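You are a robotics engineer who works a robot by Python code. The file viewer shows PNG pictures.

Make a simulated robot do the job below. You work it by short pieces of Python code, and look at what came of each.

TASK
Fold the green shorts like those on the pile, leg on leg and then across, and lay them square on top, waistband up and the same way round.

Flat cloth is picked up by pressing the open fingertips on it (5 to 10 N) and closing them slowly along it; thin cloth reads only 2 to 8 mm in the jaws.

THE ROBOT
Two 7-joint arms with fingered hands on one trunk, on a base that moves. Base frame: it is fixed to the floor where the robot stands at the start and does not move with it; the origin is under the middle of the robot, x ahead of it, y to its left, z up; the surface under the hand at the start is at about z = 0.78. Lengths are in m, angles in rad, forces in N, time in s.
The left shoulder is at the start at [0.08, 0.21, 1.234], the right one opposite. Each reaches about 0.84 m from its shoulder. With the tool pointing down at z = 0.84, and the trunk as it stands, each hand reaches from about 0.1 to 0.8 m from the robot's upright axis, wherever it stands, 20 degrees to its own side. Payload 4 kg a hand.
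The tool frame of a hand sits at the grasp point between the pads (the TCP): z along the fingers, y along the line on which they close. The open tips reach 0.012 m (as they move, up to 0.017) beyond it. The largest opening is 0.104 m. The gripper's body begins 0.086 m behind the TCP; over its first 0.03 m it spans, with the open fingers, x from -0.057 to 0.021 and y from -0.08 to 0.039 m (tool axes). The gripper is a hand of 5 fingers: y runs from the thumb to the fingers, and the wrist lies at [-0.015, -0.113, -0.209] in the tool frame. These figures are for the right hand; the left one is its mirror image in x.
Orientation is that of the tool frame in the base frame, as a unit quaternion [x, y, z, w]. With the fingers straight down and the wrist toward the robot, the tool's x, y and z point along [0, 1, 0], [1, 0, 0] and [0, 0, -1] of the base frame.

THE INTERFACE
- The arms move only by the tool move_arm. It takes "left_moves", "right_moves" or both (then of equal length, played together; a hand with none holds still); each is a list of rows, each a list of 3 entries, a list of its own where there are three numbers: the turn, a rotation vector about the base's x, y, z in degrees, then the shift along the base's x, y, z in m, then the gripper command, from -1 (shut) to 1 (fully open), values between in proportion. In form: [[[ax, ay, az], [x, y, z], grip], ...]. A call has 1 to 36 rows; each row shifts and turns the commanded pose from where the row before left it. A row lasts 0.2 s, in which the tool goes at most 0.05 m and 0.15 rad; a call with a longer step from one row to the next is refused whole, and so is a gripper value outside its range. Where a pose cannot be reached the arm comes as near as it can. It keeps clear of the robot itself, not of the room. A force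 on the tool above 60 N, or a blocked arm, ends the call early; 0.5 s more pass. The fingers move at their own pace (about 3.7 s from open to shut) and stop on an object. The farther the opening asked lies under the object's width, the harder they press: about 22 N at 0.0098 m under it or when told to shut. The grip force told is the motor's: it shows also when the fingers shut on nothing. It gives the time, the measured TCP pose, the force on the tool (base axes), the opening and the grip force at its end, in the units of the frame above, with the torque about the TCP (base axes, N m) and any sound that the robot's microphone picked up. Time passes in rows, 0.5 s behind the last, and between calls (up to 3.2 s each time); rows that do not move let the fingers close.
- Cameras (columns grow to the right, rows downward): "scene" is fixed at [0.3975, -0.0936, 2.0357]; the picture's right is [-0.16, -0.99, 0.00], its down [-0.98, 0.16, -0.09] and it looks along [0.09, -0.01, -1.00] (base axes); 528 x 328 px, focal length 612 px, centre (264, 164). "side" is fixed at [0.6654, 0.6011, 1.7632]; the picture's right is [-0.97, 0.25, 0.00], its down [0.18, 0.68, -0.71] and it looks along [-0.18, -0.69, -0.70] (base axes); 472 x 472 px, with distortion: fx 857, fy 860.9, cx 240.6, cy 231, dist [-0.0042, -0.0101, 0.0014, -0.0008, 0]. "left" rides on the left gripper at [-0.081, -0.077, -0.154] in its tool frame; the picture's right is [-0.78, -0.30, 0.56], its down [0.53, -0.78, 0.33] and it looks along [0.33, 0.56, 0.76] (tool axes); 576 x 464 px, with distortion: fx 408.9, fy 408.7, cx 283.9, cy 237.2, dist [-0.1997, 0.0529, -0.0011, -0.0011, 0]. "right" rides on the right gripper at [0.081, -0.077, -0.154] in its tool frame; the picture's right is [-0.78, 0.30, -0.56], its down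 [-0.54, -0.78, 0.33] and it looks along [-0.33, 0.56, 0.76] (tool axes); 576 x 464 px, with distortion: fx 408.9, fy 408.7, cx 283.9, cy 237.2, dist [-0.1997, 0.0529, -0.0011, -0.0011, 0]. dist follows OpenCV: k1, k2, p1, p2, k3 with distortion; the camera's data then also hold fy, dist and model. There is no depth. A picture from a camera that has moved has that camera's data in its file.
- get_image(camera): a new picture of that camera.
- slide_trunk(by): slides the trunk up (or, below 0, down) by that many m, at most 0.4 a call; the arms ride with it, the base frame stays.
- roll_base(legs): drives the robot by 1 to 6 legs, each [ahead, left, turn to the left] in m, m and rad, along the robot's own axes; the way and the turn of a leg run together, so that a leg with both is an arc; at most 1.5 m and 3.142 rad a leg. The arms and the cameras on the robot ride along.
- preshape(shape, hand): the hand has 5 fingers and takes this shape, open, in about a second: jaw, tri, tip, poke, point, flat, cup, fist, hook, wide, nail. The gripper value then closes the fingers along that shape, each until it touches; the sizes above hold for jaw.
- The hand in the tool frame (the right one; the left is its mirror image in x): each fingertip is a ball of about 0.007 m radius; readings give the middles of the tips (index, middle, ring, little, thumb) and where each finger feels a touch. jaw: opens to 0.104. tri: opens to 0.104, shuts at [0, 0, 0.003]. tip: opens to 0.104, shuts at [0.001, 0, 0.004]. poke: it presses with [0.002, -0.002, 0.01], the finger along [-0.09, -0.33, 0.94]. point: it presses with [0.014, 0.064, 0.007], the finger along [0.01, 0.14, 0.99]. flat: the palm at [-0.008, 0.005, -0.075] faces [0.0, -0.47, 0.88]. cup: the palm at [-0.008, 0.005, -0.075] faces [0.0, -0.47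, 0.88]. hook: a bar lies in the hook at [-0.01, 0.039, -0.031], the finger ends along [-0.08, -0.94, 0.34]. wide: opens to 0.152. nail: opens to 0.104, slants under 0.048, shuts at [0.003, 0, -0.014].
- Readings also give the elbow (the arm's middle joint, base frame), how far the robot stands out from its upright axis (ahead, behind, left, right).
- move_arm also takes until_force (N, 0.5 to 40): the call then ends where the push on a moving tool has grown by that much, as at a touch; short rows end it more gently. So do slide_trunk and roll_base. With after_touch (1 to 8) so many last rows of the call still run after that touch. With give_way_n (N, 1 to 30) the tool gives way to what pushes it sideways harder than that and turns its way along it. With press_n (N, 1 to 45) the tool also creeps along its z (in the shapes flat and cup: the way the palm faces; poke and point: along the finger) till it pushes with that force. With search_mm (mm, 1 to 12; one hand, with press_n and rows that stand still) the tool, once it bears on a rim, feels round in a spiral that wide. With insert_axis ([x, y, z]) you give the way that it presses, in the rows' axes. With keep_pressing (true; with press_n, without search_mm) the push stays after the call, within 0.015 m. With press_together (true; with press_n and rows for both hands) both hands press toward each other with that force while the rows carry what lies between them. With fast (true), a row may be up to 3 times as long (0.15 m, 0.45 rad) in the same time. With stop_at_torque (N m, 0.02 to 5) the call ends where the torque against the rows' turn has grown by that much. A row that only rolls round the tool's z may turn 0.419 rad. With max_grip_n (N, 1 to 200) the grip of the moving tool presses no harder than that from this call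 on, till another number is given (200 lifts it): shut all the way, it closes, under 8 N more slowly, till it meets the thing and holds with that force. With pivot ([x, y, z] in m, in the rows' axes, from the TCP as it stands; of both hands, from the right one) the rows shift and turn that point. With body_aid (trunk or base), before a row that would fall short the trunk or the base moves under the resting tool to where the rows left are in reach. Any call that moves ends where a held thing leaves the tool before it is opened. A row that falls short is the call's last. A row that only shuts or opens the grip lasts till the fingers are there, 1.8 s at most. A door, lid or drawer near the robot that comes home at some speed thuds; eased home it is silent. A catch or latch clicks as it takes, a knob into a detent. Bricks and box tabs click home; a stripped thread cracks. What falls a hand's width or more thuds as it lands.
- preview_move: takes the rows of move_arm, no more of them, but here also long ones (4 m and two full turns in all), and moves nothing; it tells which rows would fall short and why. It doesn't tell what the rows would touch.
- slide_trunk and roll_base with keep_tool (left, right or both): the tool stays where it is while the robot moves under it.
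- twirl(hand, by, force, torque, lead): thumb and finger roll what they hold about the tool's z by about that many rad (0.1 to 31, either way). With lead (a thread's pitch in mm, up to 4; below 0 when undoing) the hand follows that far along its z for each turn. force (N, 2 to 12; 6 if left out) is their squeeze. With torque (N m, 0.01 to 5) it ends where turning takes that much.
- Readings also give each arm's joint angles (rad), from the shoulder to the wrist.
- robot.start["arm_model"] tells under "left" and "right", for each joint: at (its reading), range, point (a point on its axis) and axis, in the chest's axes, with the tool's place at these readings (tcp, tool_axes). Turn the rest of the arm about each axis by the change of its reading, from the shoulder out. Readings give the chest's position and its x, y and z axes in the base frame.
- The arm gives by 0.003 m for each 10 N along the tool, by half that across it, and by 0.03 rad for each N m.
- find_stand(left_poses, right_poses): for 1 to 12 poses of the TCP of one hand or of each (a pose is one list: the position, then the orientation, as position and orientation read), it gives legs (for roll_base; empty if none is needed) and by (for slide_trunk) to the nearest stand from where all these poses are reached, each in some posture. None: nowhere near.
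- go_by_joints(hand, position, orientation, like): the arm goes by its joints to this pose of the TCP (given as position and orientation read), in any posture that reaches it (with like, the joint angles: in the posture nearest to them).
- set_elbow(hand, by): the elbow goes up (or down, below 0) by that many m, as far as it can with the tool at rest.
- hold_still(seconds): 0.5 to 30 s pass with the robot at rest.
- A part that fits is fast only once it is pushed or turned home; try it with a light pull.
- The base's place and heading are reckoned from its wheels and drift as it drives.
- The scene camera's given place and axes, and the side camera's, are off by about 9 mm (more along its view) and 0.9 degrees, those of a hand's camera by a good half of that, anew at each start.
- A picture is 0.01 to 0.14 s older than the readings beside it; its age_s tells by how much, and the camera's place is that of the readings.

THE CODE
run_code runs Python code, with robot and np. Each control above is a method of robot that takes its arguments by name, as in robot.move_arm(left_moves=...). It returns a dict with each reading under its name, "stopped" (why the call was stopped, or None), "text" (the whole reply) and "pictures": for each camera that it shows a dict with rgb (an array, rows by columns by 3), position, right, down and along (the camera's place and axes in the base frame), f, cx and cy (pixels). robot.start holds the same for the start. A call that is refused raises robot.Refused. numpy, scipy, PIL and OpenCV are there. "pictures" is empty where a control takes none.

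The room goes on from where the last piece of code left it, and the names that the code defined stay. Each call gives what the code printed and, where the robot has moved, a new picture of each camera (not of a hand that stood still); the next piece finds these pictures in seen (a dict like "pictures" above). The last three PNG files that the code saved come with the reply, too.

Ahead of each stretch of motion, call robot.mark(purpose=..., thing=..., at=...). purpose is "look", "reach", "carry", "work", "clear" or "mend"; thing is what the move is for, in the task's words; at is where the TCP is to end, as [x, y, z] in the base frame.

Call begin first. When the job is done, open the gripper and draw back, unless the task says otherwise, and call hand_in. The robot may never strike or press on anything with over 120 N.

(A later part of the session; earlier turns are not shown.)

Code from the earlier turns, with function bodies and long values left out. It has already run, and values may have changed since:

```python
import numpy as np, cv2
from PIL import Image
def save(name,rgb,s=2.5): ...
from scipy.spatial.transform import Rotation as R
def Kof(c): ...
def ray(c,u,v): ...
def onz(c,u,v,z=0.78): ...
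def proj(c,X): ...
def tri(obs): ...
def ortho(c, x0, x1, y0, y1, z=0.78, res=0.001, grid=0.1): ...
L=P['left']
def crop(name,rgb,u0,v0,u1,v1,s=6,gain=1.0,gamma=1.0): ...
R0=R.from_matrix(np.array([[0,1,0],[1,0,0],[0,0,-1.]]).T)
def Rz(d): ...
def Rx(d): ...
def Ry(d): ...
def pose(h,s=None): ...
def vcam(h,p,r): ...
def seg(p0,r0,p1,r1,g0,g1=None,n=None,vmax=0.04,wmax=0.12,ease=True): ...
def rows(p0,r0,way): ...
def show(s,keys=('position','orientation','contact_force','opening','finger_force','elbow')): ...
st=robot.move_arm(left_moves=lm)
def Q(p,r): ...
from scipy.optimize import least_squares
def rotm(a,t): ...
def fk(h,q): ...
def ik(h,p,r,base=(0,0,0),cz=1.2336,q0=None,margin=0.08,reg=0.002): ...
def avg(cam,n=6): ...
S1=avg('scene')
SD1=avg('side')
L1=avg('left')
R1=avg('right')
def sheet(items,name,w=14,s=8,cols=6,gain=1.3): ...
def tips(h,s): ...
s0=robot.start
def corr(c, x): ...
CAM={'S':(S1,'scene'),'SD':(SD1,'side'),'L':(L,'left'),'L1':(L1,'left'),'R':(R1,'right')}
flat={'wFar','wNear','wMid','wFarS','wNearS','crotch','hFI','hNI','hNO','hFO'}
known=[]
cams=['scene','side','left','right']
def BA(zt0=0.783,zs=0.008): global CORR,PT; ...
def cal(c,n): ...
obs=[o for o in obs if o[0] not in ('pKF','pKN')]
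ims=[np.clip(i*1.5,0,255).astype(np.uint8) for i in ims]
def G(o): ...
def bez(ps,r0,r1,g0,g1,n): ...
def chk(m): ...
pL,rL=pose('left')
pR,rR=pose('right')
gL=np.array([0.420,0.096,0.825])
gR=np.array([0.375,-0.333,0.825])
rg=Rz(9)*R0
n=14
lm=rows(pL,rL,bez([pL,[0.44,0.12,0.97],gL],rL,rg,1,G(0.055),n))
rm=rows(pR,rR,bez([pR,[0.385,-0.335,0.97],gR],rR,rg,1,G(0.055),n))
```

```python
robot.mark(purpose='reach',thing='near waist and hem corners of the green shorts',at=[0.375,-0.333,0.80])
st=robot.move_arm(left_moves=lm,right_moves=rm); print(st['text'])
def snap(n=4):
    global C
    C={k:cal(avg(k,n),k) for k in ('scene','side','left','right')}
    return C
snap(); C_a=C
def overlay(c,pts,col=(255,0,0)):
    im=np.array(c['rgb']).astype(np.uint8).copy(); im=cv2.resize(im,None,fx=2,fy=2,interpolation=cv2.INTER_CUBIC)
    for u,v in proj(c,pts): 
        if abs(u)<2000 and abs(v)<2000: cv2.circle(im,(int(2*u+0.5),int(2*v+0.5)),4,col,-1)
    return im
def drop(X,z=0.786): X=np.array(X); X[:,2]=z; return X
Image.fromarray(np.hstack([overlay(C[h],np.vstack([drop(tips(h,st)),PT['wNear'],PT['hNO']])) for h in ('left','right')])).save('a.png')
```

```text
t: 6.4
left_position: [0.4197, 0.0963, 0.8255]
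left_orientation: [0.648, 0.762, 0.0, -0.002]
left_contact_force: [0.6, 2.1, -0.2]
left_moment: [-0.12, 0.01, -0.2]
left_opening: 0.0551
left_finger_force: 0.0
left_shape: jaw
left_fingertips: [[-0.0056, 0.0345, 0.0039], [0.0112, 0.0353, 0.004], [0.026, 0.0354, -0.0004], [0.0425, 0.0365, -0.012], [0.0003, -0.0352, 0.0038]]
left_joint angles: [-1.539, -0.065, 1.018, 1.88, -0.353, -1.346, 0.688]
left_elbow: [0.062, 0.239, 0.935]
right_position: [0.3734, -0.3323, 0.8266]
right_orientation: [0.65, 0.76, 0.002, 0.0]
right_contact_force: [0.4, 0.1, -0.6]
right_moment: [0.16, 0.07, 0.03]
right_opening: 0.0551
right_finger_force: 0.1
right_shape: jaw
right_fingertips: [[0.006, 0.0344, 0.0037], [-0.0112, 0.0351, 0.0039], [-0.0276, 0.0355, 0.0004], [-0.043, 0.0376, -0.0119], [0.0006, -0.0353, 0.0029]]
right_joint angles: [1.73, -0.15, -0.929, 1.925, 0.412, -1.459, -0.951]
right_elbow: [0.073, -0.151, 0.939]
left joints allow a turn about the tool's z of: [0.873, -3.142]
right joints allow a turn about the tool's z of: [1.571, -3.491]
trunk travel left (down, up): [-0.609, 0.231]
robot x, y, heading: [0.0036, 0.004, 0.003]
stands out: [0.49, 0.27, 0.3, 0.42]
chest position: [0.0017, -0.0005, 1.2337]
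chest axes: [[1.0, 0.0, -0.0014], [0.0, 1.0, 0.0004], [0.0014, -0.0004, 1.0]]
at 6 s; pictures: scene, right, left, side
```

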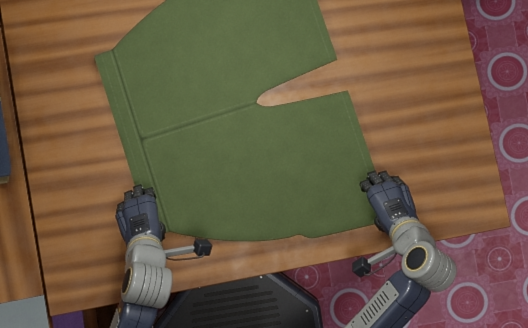

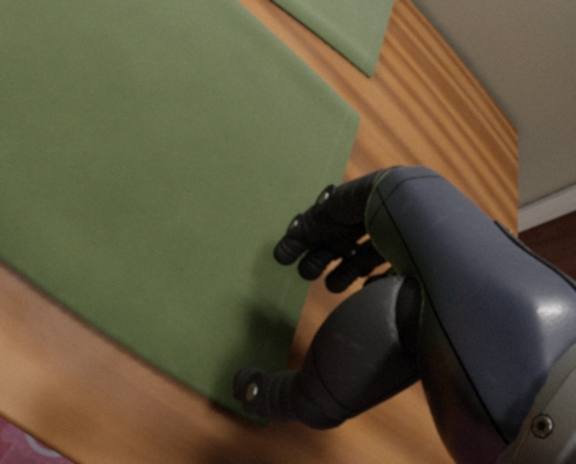

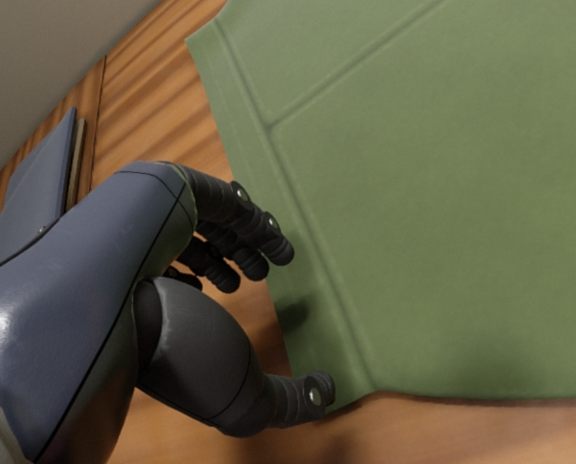

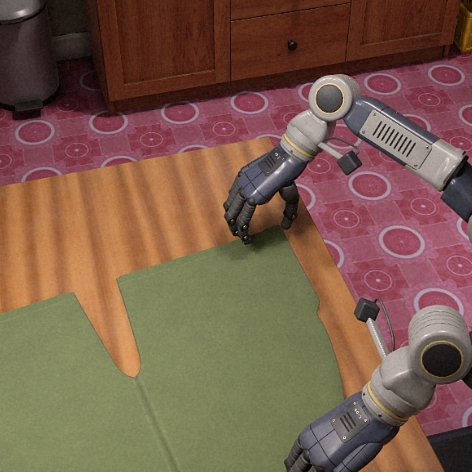

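View /workdir/runs/start0/a.png

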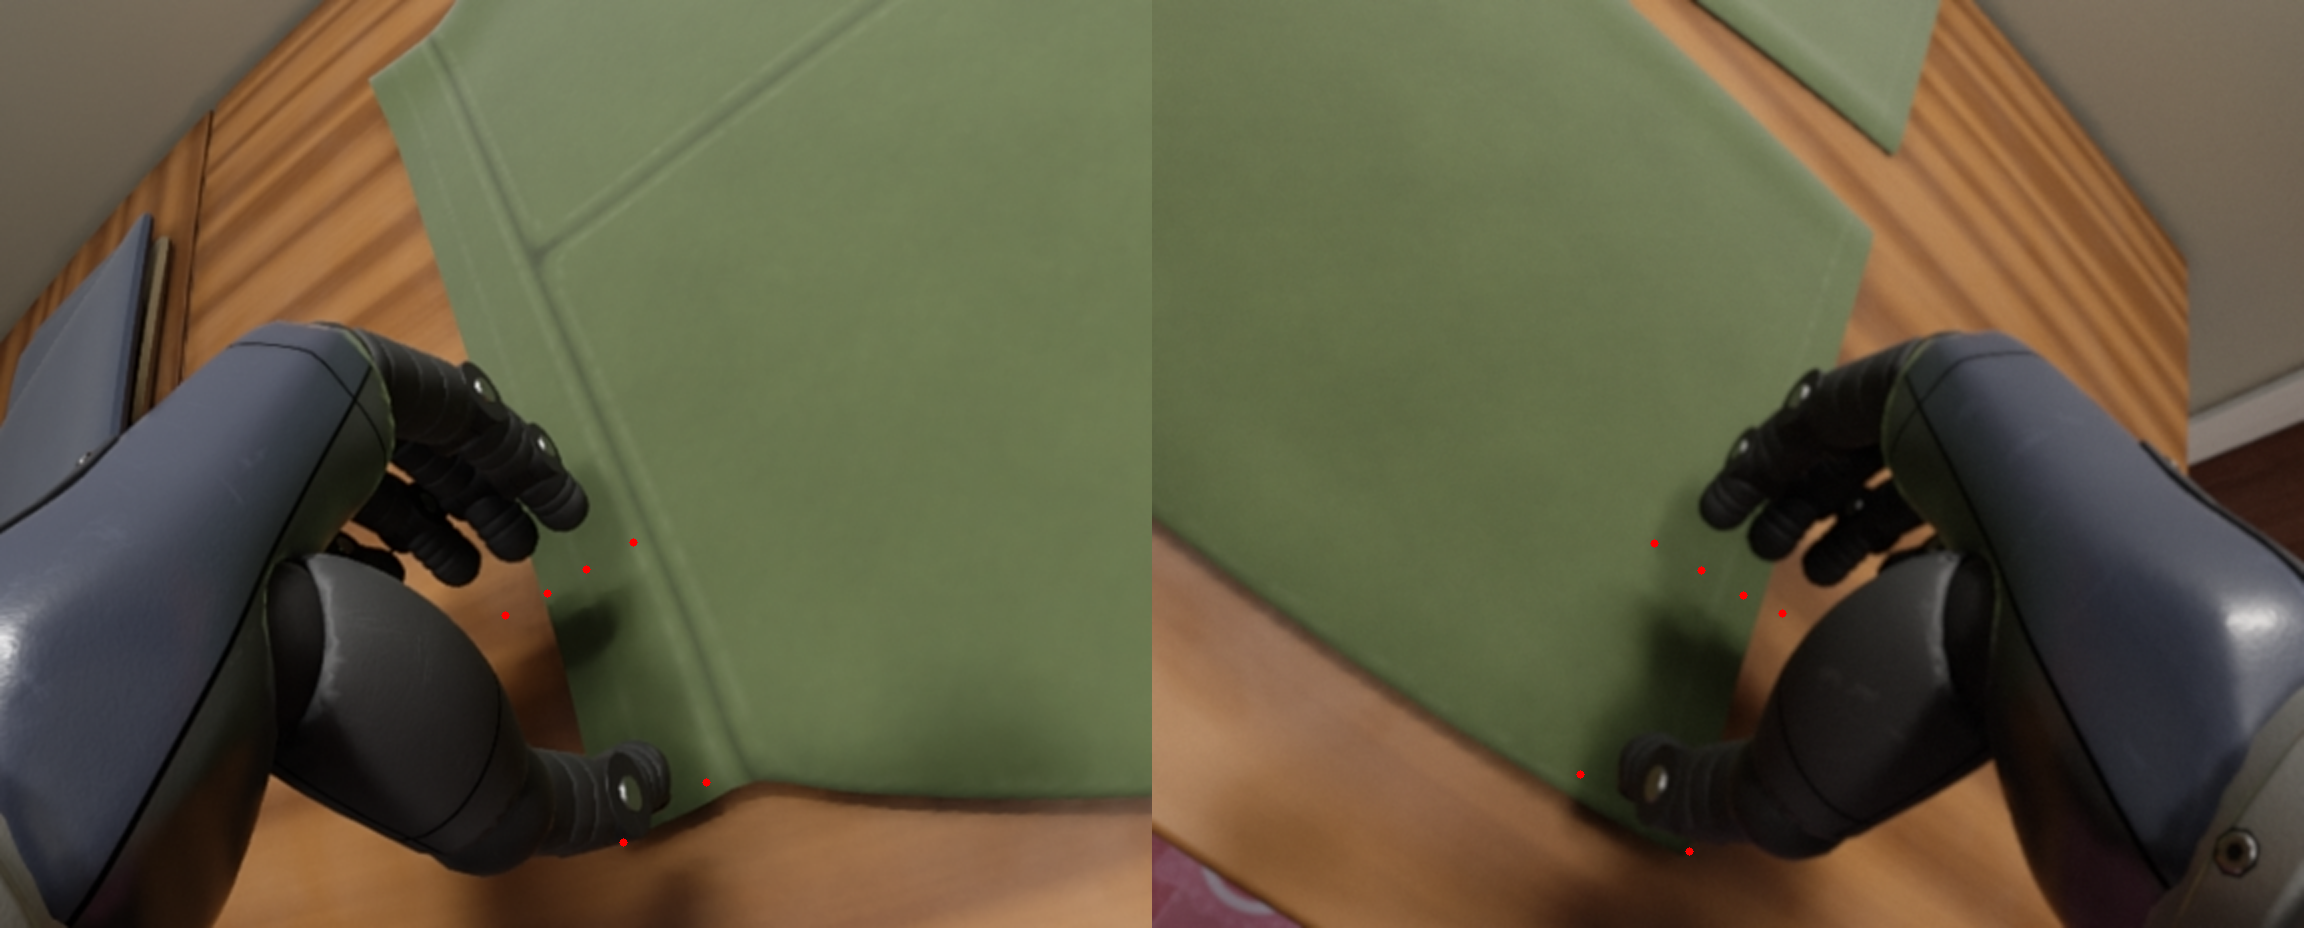

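```python
g=G(0.055)
dn=[[[0,0,0],[0,0,-0.005],g]]*8
st=robot.move_arm(left_moves=dn,right_moves=dn,until_force=5); show(st)
z=[[0,0,0],[0,0,0]]
cl=[[*z,g]]*4+[[*z,G(o)] for o in np.arange(0.050,0.012,-0.0045)]+[[*z,-1]]*4
robot.mark(purpose='work',thing='pinch the near waist and hem corners of the green shorts',at=st['right_position'])
st=robot.move_arm(left_moves=cl,right_moves=cl,press_n=7); print(st['text'])
```

```text
t 8.6 stopped stopped in row 8 (left hand): the force on the tool changed by as much as was asked; the commanded pose now lies on the row's line, as far along as the tool got
left {'position': [0.4196, 0.0967, 0.7946], 'orientation': [0.648, 0.762, 0.001, -0.002], 'contact_force': [0.7, 1.1, 0.1], 'opening': 0.0551, 'finger_force': 0.1, 'elbow': [0.062, 0.258, 0.937]}
right {'position': [0.3733, -0.3314, 0.7943], 'orientation': [0.649, 0.76, 0.002, 0.0], 'contact_force': [-0.9, -0.5, 0.3], 'opening': 0.0551, 'finger_force': 0.0, 'elbow': [0.066, -0.145, 0.94]}
t: 12.9
left_position: [0.421, 0.0963, 0.7936]
left_orientation: [0.648, 0.762, 0.002, 0.004]
left_contact_force: [2.6, -0.5, 8.9]
left_mean force: [2.2, 0.3, 6.7]
left_moment: [-0.11, 0.04, -0.2]
left_opening: 0.0092
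left_finger_force: 21.6
left_shape: jaw
left_fingertips: [[-0.0065, 0.012, 0.0038], [0.0106, 0.0112, 0.0037], [0.0268, 0.0076, 0.0003], [0.043, 0.0086, -0.0125], [-0.0018, -0.0059, -0.0003]]
left_joint angles: [-1.536, -0.126, 0.965, 1.794, -0.346, -1.244, 0.792]
left_elbow: [0.062, 0.258, 0.937]
right_position: [0.3746, -0.3306, 0.7929]
right_orientation: [0.649, 0.761, 0.005, 0.004]
right_contact_force: [0.9, 1.5, 7.7]
right_mean force: [0.74, 0.33, 6.58]
right_moment: [0.28, -0.22, 0.0]
right_opening: 0.0138
right_finger_force: 22.2
right_shape: jaw
right_fingertips: [[0.0044, 0.0156, 0.0028], [-0.0111, 0.0149, 0.0032], [-0.0269, 0.0122, 0.0012], [-0.0428, 0.0129, -0.012], [0.0009, -0.0013, -0.001]]
right_joint angles: [1.559, -0.171, -0.749, 1.833, 0.436, -1.346, -1.018]
right_elbow: [0.066, -0.145, 0.941]
left joints allow a turn about the tool's z of: [1.047, -2.967]
right joints allow a turn about the tool's z of: [1.745, -3.316]
trunk travel left (down, up): [-0.609, 0.231]
robot x, y, heading: [0.0036, 0.004, 0.003]
stands out: [0.47, 0.27, 0.32, 0.42]
chest position: [0.0007, 0.0005, 1.2336]
chest axes: [[1.0, 0.0001, -0.0006], [-0.0001, 1.0, -0.0004], [0.0006, 0.0004, 1.0]]
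at 13 s; pictures: scene, right, left, side
```

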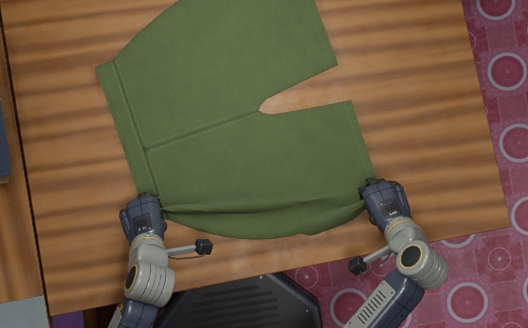

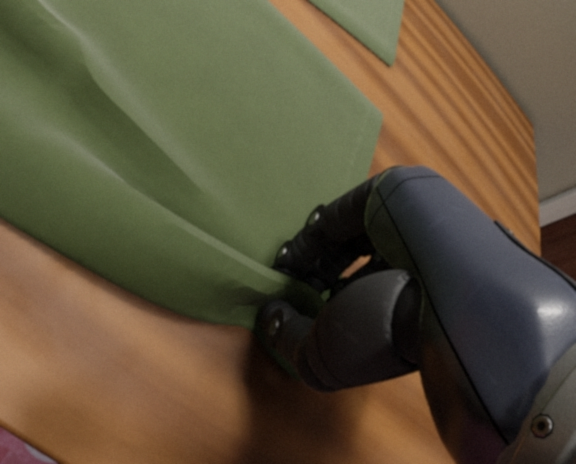

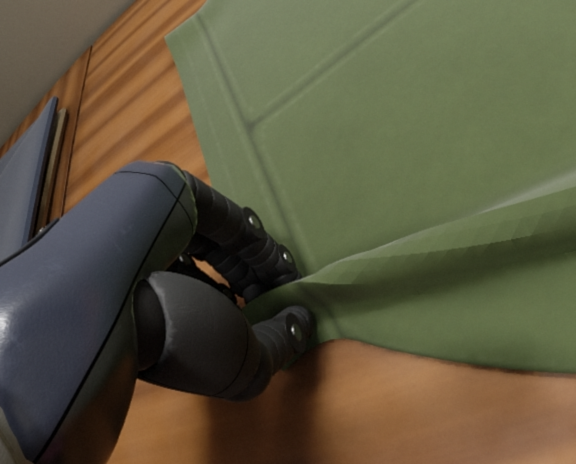

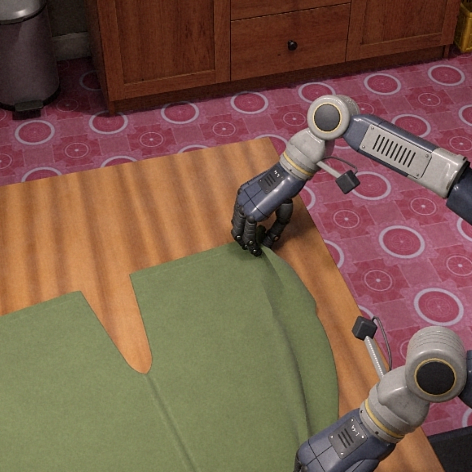

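```python
snap(); C_b=C
pL,rL=pose('left'); pR,rR=pose('right')
Image.fromarray(ortho(C['scene'],0.2,0.95,-0.5,0.35,z=0.786,res=0.001,grid=0.05)).save('o.png')
for tR,lean in [((0.27,-0.335,0.90),0),((0.24,-0.335,0.92),0),((0.24,-0.335,0.92),10),((0.24,-0.335,0.92),20),((0.21,-0.335,0.92),15)]:
    r1=Ry(lean)*Rz(5)*R0
    q,e,er,pts=ik('right',tR,r1,q0=st['right_joint angles']); print(tR,lean,q,round(e,4),round(er,3),pts[3])
    rm=rows(pR,rR,seg(pR,rR,tR,r1,-1,n=10)); print(robot.preview_move(right_moves=rm)['text'].split('\n')[0])
```

```text
(0.27, -0.335, 0.9) 0 [ 1.6777 -0.2393 -0.5226  2.2863  0.5102 -1.8303 -1.0701] 0.0 0.0 [ 0.0773 -0.1202  0.9467]
every row is in reach
(0.24, -0.335, 0.92) 0 [ 1.3855 -0.1954 -0.1256  2.3615  0.6485 -1.9271 -1.0423] 0.0001 0.001 [ 0.0611 -0.1327  0.9436]
every row is in reach
(0.24, -0.335, 0.92) 10 [-0.1389 -0.183   1.1016  2.3438  0.6118 -1.9271 -0.7008] 0.0006 0.004 [ 0.0125 -0.1999  0.9407]
every row is in reach
(0.24, -0.335, 0.92) 20 [-0.9103 -0.5312  1.5414  2.2801  0.7753 -1.8767 -0.2524] 0.0002 0.001 [-0.0316 -0.3169  0.9757]
every row is in reach
(0.21, -0.335, 0.92) 15 [-0.3602 -0.3534  1.2941  2.3667  0.7185 -1.9271 -0.5843] 0.0003 0.002 [-0.031  -0.2291  0.9544]
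every row is in reach
at 13 s; pictures: scene, side, o.png
```

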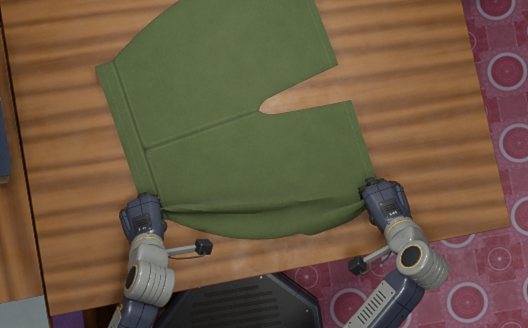

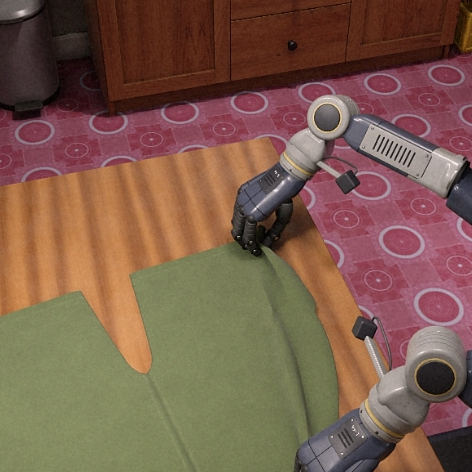

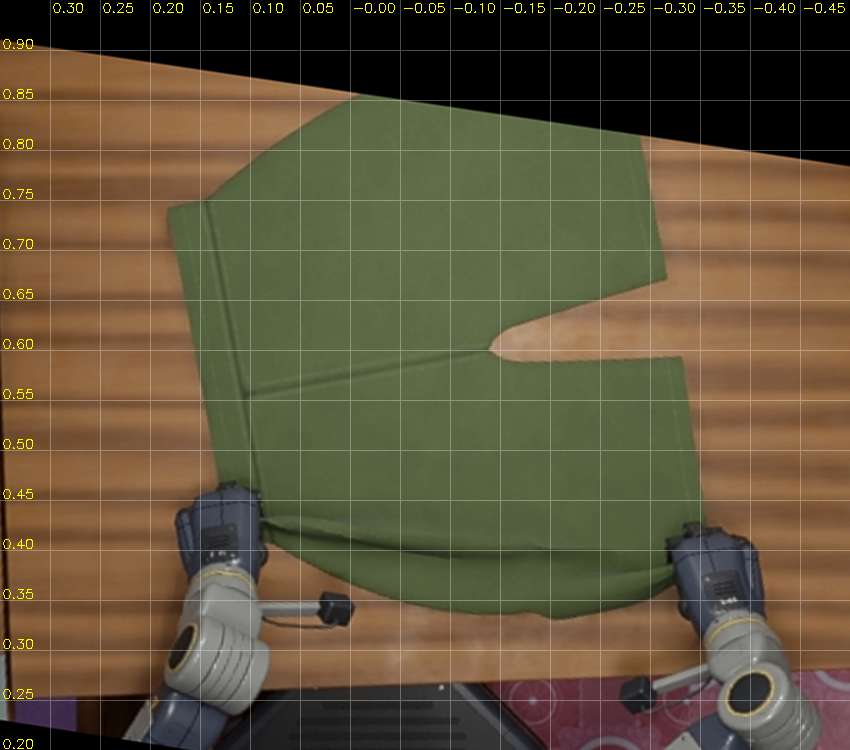

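```python
tL=np.array([0.332,0.092,0.848]); tR=np.array([0.240,-0.322,0.893])
n=12
lm=rows(pL,rL,bez([pL,[0.40,0.096,0.835],tL],rL,Rz(3)*R0,-1,-1,n))
rm=rows(pR,rR,bez([pR,[0.345,-0.329,0.855],tR],rR,Ry(8)*Rz(3)*R0,-1,-1,n))
pv=robot.preview_move(left_moves=lm,right_moves=rm)['text']; print(pv.split('\n')[0])
if pv.startswith('every'):
    robot.mark(purpose='work',thing='fold the green shorts leg on leg: lift the near leg and draw the shorts into reach',at=tR.tolist())
    st=robot.move_arm(left_moves=lm,right_moves=rm); show(st); print(st['left_joint angles'],st['right_joint angles'])
    snap(); C_c=C
    Image.fromarray(ortho(C['scene'],0.15,0.9,-0.5,0.35,z=0.786,res=0.001,grid=0.05)).save('o.png')
```

```text
every row is in reach
t 16.5 stopped None
left {'position': [0.3306, 0.0925, 0.8437], 'orientation': [0.689, 0.725, -0.004, -0.006], 'contact_force': [1.1, -0.4, 0.3], 'opening': 0.0051, 'finger_force': 22.5, 'elbow': [0.066, 0.344, 0.964]}
right {'position': [0.239, -0.3235, 0.8888], 'orientation': [0.686, 0.723, -0.054, -0.054], 'contact_force': [-0.2, -0.4, -1.0], 'opening': 0.0092, 'finger_force': 21.5, 'elbow': [0.065, -0.108, 0.951]}
[-1.555, -0.41, 0.668, 2.149, -0.283, -1.477, 1.0] [1.497, -0.288, -0.386, 2.346, 0.368, -1.864, -1.042]
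at 17 s; pictures: scene, right, left, side, o.png
```

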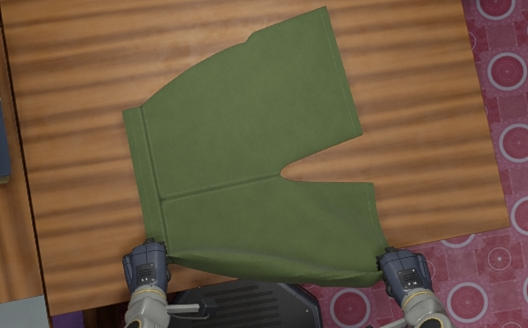

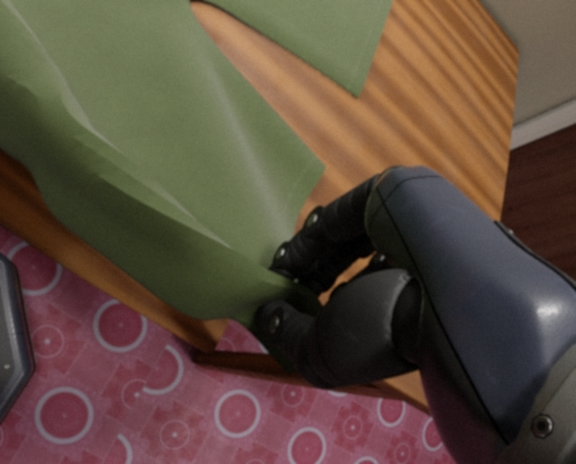

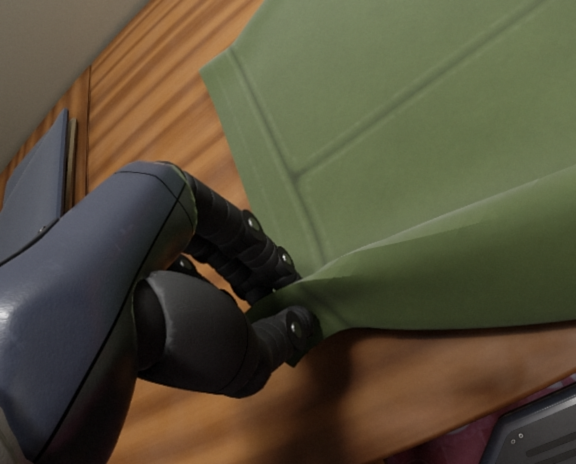

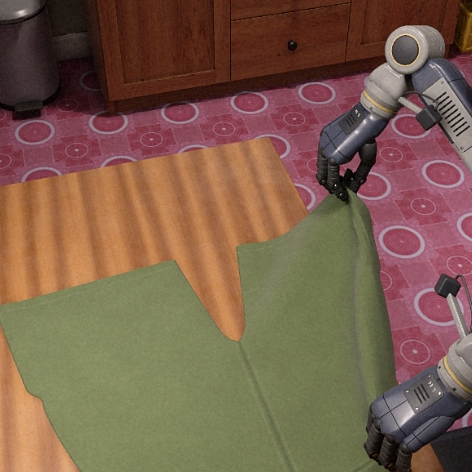

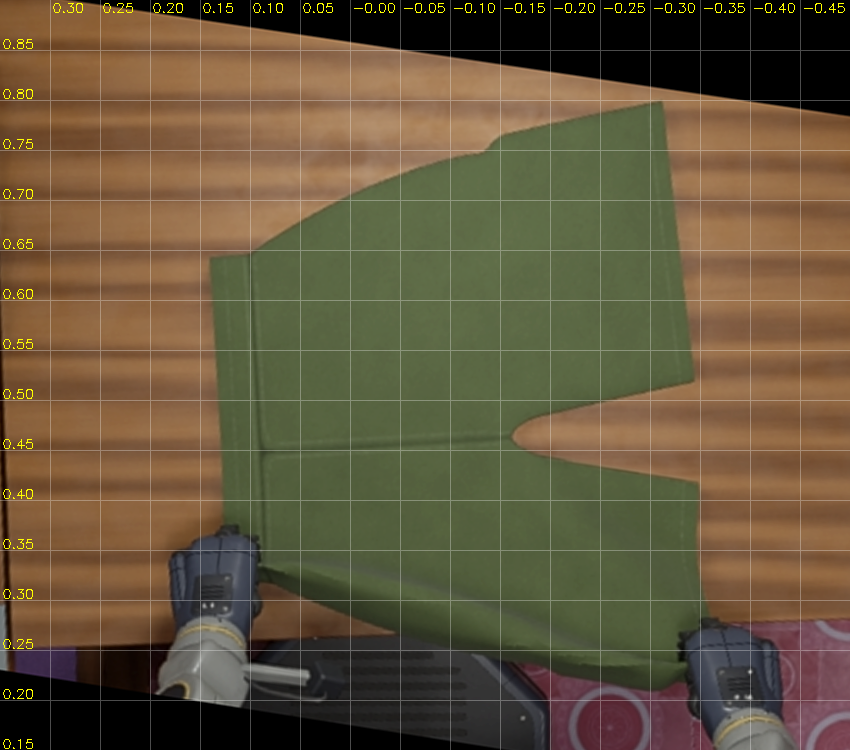

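```python
crop('a.png',C['right']['rgb'],0,130,450,464,3.5,1.6,0.8)
crop('b.png',C['left']['rgb'],376,330,576,464,5,2,0.8)
c=C['right']; print(c['position'])
print('foot',onz(c,192,357,0),onz(c,195,362,0))
for z in (0.2,0.25,0.3):
    print(z,[onz(c,u,v,z)[:2] for u,v in [(3,256),(17,275),(35,368),(5,415)]],[onz(C_a['scene'],u,v,z)[:2] for u,v in [(283,273),(318,300),(323,327),(170,295)]])
Image.fromarray(np.hstack([ortho(c,-0.1,0.6,-0.8,0.1,z=0.0,res=0.001),ortho(c,-0.1,0.6,-0.8,0.1,z=0.78,res=0.001)])).save('o.png')
```

```text
[ 0.1807 -0.2465  1.0587]
foot [ 0.3073 -0.5594  0.    ] [ 0.3001 -0.5732  0.    ]
0.2 [array([ 0.2495, -0.0759]), array([ 0.235 , -0.1185]), array([ 0.1089, -0.2439]), array([ 0.0094, -0.2442])] [array([ 0.2024, -0.1559]), array([ 0.108 , -0.2463]), array([ 0.028 , -0.2484]), array([0.1905, 0.1846])]
0.25 [array([ 0.2455, -0.0859]), array([ 0.2319, -0.1259]), array([ 0.1131, -0.2441]), array([ 0.0194, -0.2443])] [array([ 0.2076, -0.1543]), array([ 0.1158, -0.2422]), array([ 0.0379, -0.2442]), array([0.1961, 0.1769])]
0.3 [array([ 0.2414, -0.0958]), array([ 0.2287, -0.1334]), array([ 0.1173, -0.2442]), array([ 0.0293, -0.2445])] [array([ 0.2128, -0.1527]), array([ 0.1236, -0.2382]), array([ 0.0479, -0.2401]), array([0.2016, 0.1693])]
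at 17 s; pictures: a.png, b.png, o.png
```

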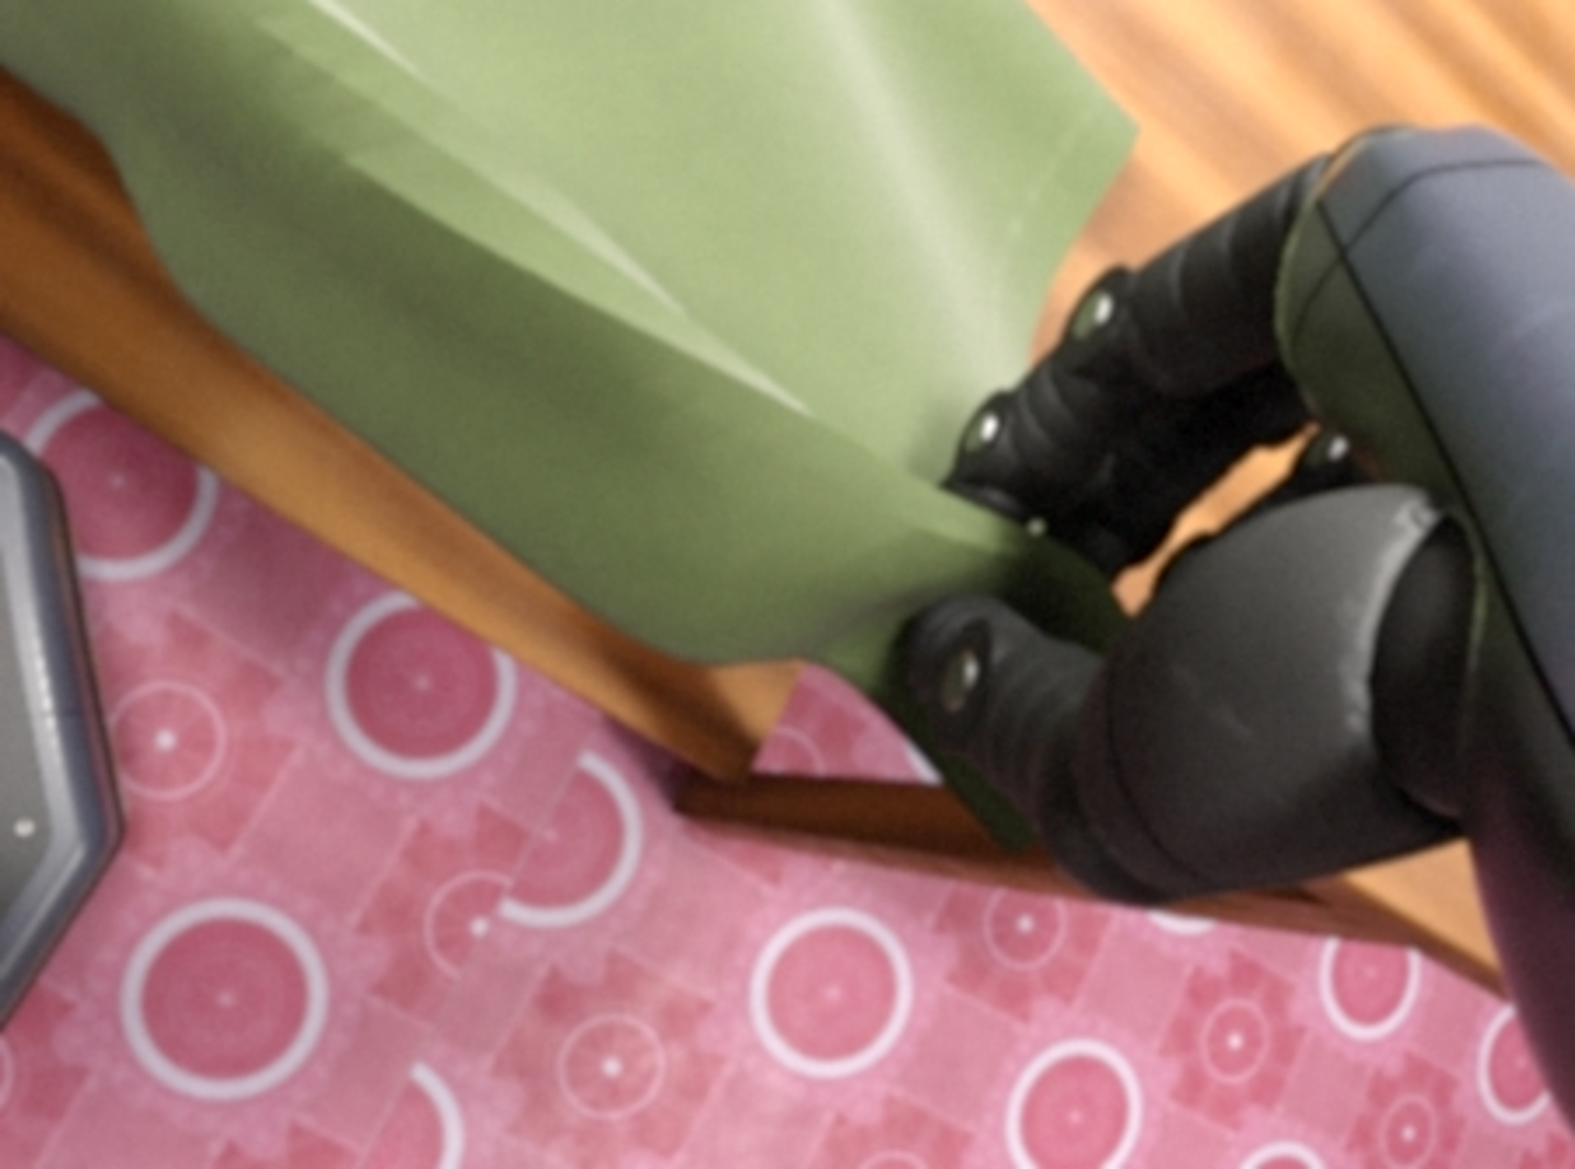

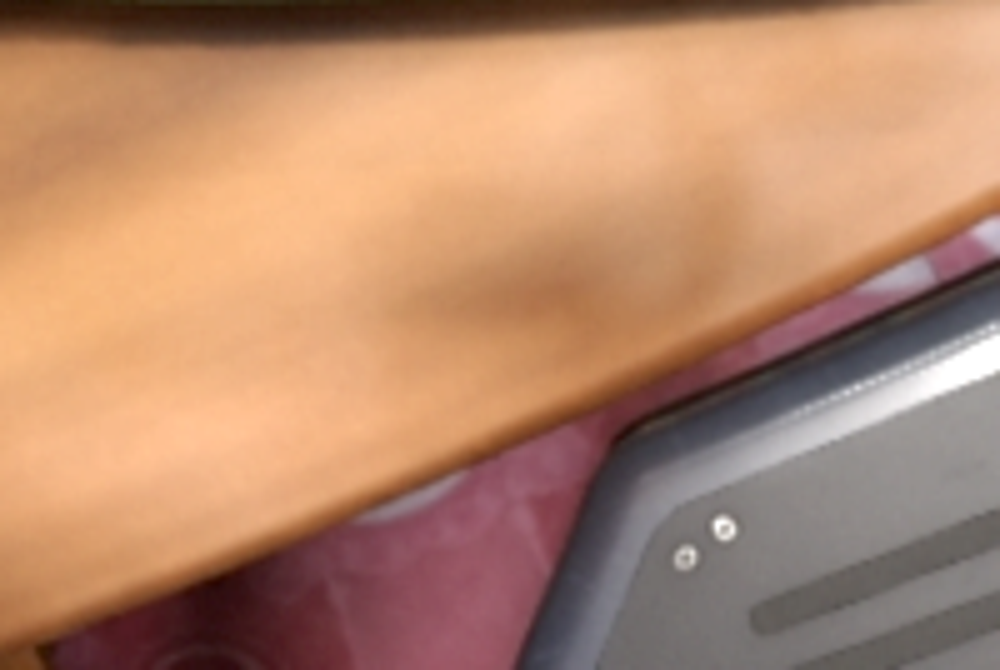

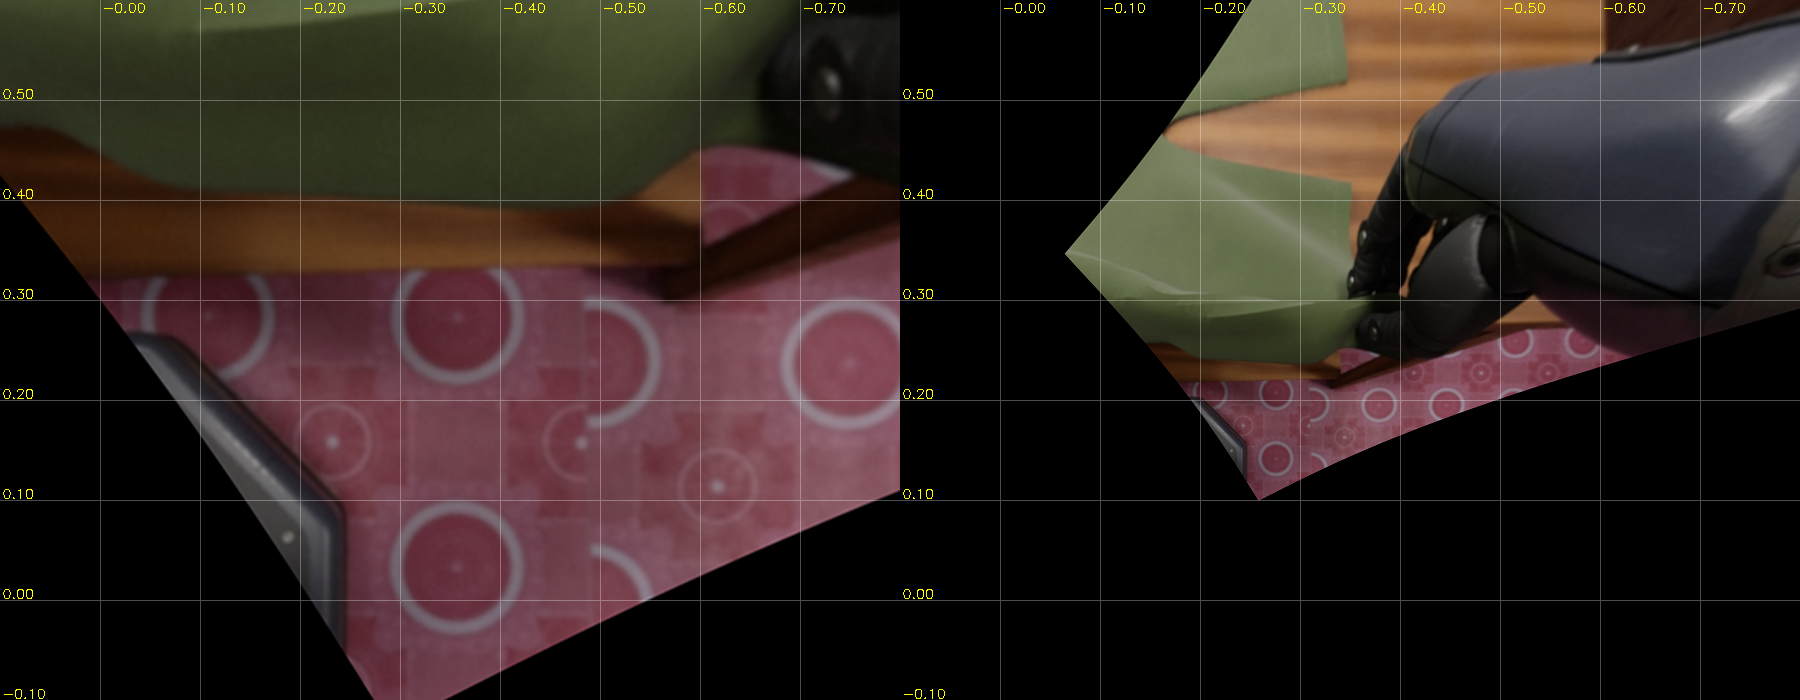

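```python
pL,rL=pose('left'); pR,rR=pose('right')
tL=np.array([0.450,0.100,0.902]); tR=np.array([0.472,-0.304,1.012])
n=11
lm=rows(pL,rL,bez([pL,[0.385,0.096,0.892],tL],rL,Rz(3)*R0,-1,-1,n))
rm=rows(pR,rR,bez([pR,[0.345,-0.314,0.992],tR],rR,Rz(5)*R0,-1,-1,n))
pv=robot.preview_move(left_moves=lm,right_moves=rm)['text']; print(pv.split('\n')[0],chk(rm))
if pv.startswith('every'):
    robot.mark(purpose='work',thing='fold the green shorts leg on leg',at=[0.715,-0.284,0.808])
    st=robot.move_arm(left_moves=lm,right_moves=rm); show(st)
    st=robot.slide_trunk(by=-0.08,keep_tool='both'); show(st); print(st['chest position'])
    snap(); C_d=C
    Image.fromarray(ortho(C['scene'],0.15,0.9,-0.5,0.35,z=0.786,res=0.001,grid=0.05)).save('o.png')
```

```text
every row is in reach (np.float64(0.03), np.float64(0.018))
t 19.2 stopped None
left {'position': [0.4505, 0.1002, 0.902], 'orientation': [0.687, 0.727, 0.004, 0.001], 'contact_force': [0.9, 0.4, 0.0], 'opening': 0.0051, 'finger_force': 21.7, 'elbow': [0.082, 0.126, 0.945]}
right {'position': [0.4719, -0.3044, 1.0119], 'orientation': [0.676, 0.737, 0.001, -0.003], 'contact_force': [-1.4, 0.4, -1.0], 'opening': 0.0092, 'finger_force': 22.0, 'elbow': [0.173, -0.354, 0.987]}
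t 21.1 stopped None
left {'position': [0.4501, 0.0996, 0.9029], 'orientation': [0.687, 0.727, 0.004, 0.002], 'contact_force': [0.0, -0.7, 0.5], 'opening': 0.0051, 'finger_force': 22.0, 'elbow': [0.126, 0.06, 0.898]}
right {'position': [0.4719, -0.3047, 1.0122], 'orientation': [0.676, 0.737, 0.002, -0.001], 'contact_force': [-0.8, 0.1, -0.3], 'opening': 0.0092, 'finger_force': 22.0, 'elbow': [0.224, -0.389, 0.96]}
[0.0026, -0.0013, 1.1542]
at 21 s; pictures: scene, right, left, side, o.png
```

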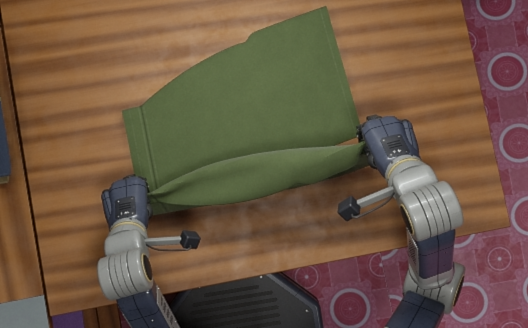

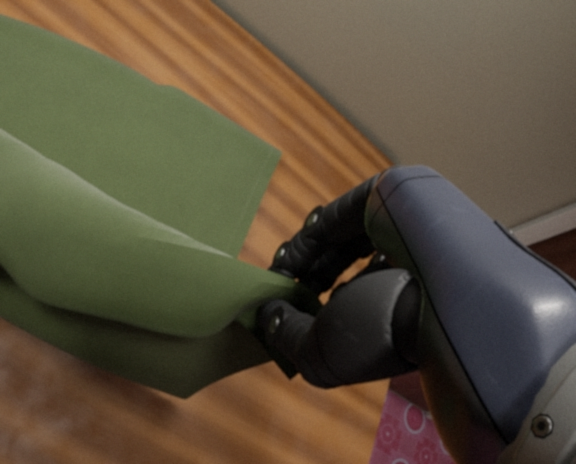

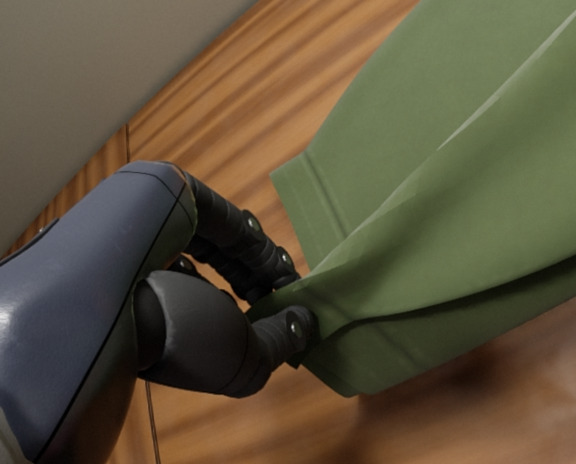

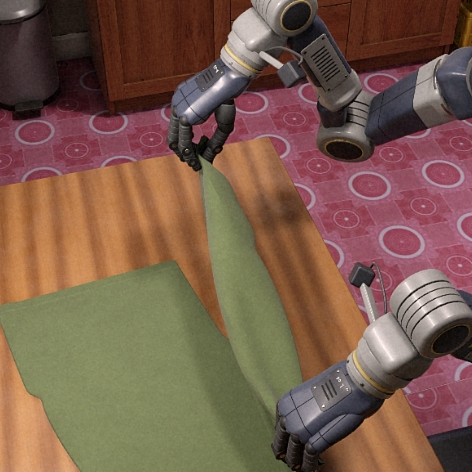

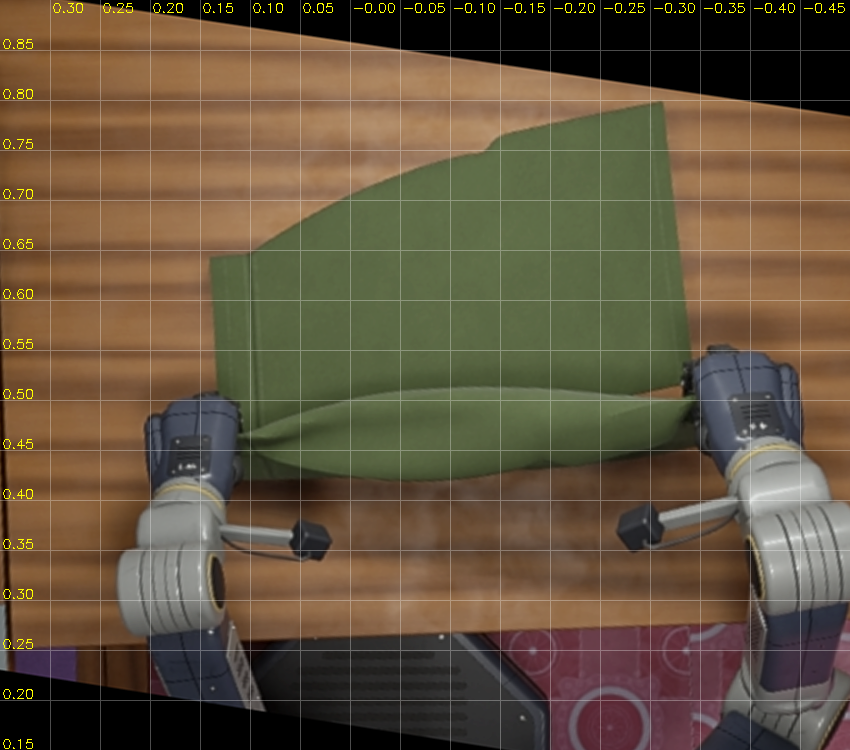

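```python
pL,rL=pose('left'); pR,rR=pose('right')
tL=np.array([0.568,0.108,0.812]); tR=np.array([0.715,-0.285,0.812])
n=14
lm=rows(pL,rL,bez([pL,[0.525,0.104,0.895],tL],rL,Rz(3)*Ry(20)*R0,-1,-1,n))
rm=rows(pR,rR,bez([pR,[0.62,-0.294,0.985],tR],rR,Rz(8)*Ry(8)*R0,-1,-1,n))
pv=robot.preview_move(left_moves=lm,right_moves=rm)['text']; print(pv,chk(rm))
if pv.startswith('every'):
    st=robot.move_arm(left_moves=lm,right_moves=rm); show(st); print(st['chest position'],st['right_joint angles'])
    snap(); C_e=C
    Image.fromarray(ortho(C['scene'],0.3,0.9,-0.45,0.25,z=0.79,res=0.0007,grid=0.05)).save('o.png')
```

```text
every row is in reach
left fingertips at the last pose, as now bent (base frame): [[0.578, 0.104, 0.802], [0.575, 0.119, 0.804], [0.57, 0.136, 0.808], [0.576, 0.152, 0.82], [0.563, 0.106, 0.812]]
right fingertips at the last pose, as now bent (base frame): [[0.727, -0.276, 0.806], [0.729, -0.293, 0.806], [0.726, -0.31, 0.811], [0.732, -0.324, 0.823], [0.713, -0.283, 0.812]] (np.float64(0.0287), np.float64(0.013))
t 25.2 stopped None
left {'position': [0.568, 0.1075, 0.811], 'orientation': [0.679, 0.713, -0.125, -0.12], 'contact_force': [0.9, 1.2, -0.1], 'opening': 0.0051, 'finger_force': 22.0, 'elbow': [0.249, 0.053, 0.961]}
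right {'position': [0.7152, -0.2835, 0.8119], 'orientation': [0.653, 0.754, -0.051, -0.045], 'contact_force': [-0.8, -0.1, -0.2], 'opening': 0.0092, 'finger_force': 21.5, 'elbow': [0.33, -0.313, 1.023]}
[0.0039, -0.0011, 1.1536] [0.342, 1.169, -0.702, 0.501, 0.73, -1.059, -0.195]
at 25 s; pictures: scene, right, left, side, o.png
```

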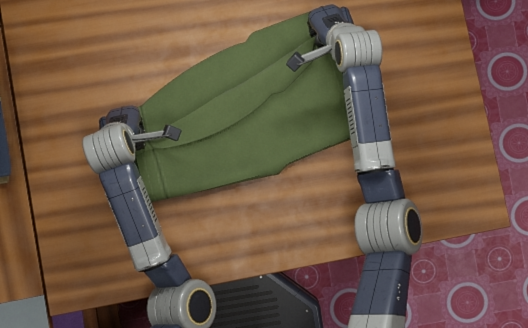

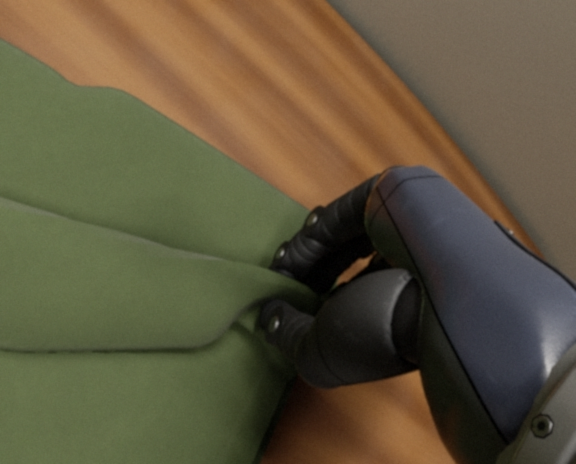

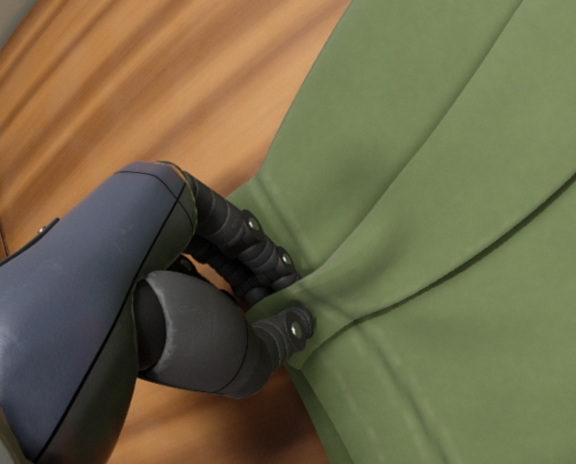

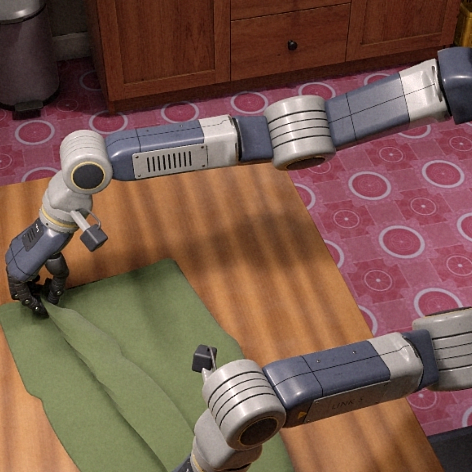

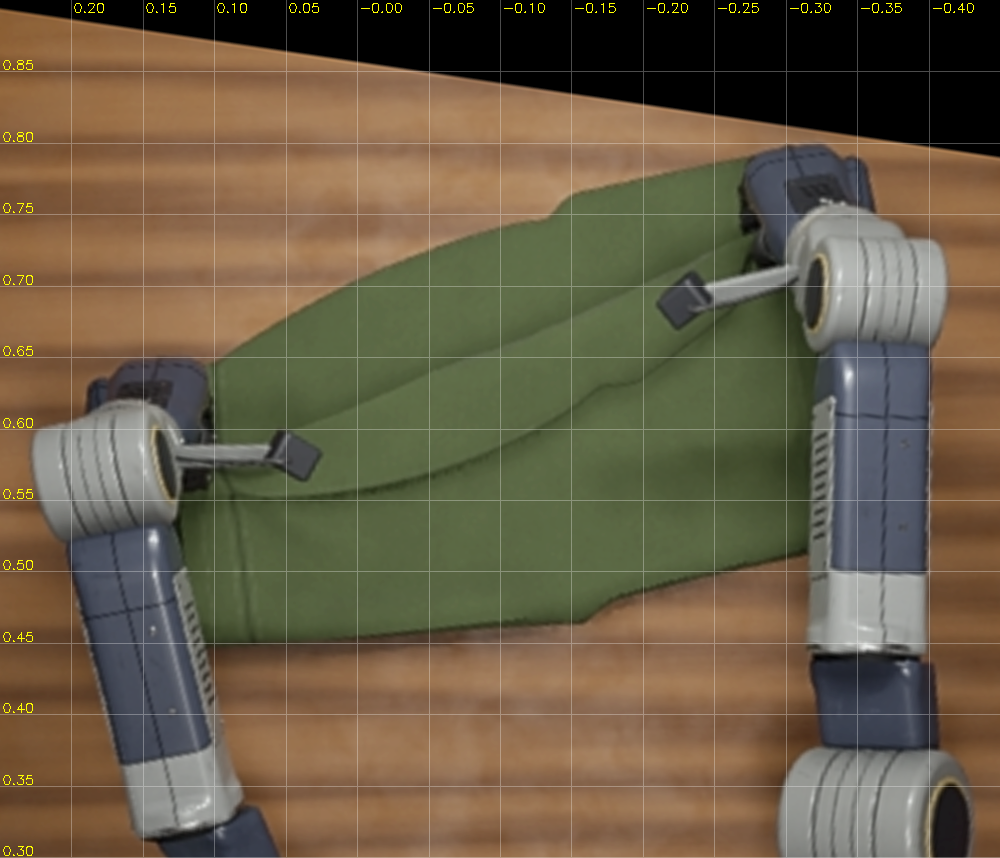

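```python
crop('a.png',C['left']['rgb'],180,130,576,464,3.5,1.4,1.0)
crop('b.png',C['right']['rgb'],0,100,400,464,3.5,1.4,1.0)
crop('c.png',C['side']['rgb'],0,240,330,472,4.5,1.3,1.0)
```

```text
at 25 s; pictures: a.png, b.png, c.png
```

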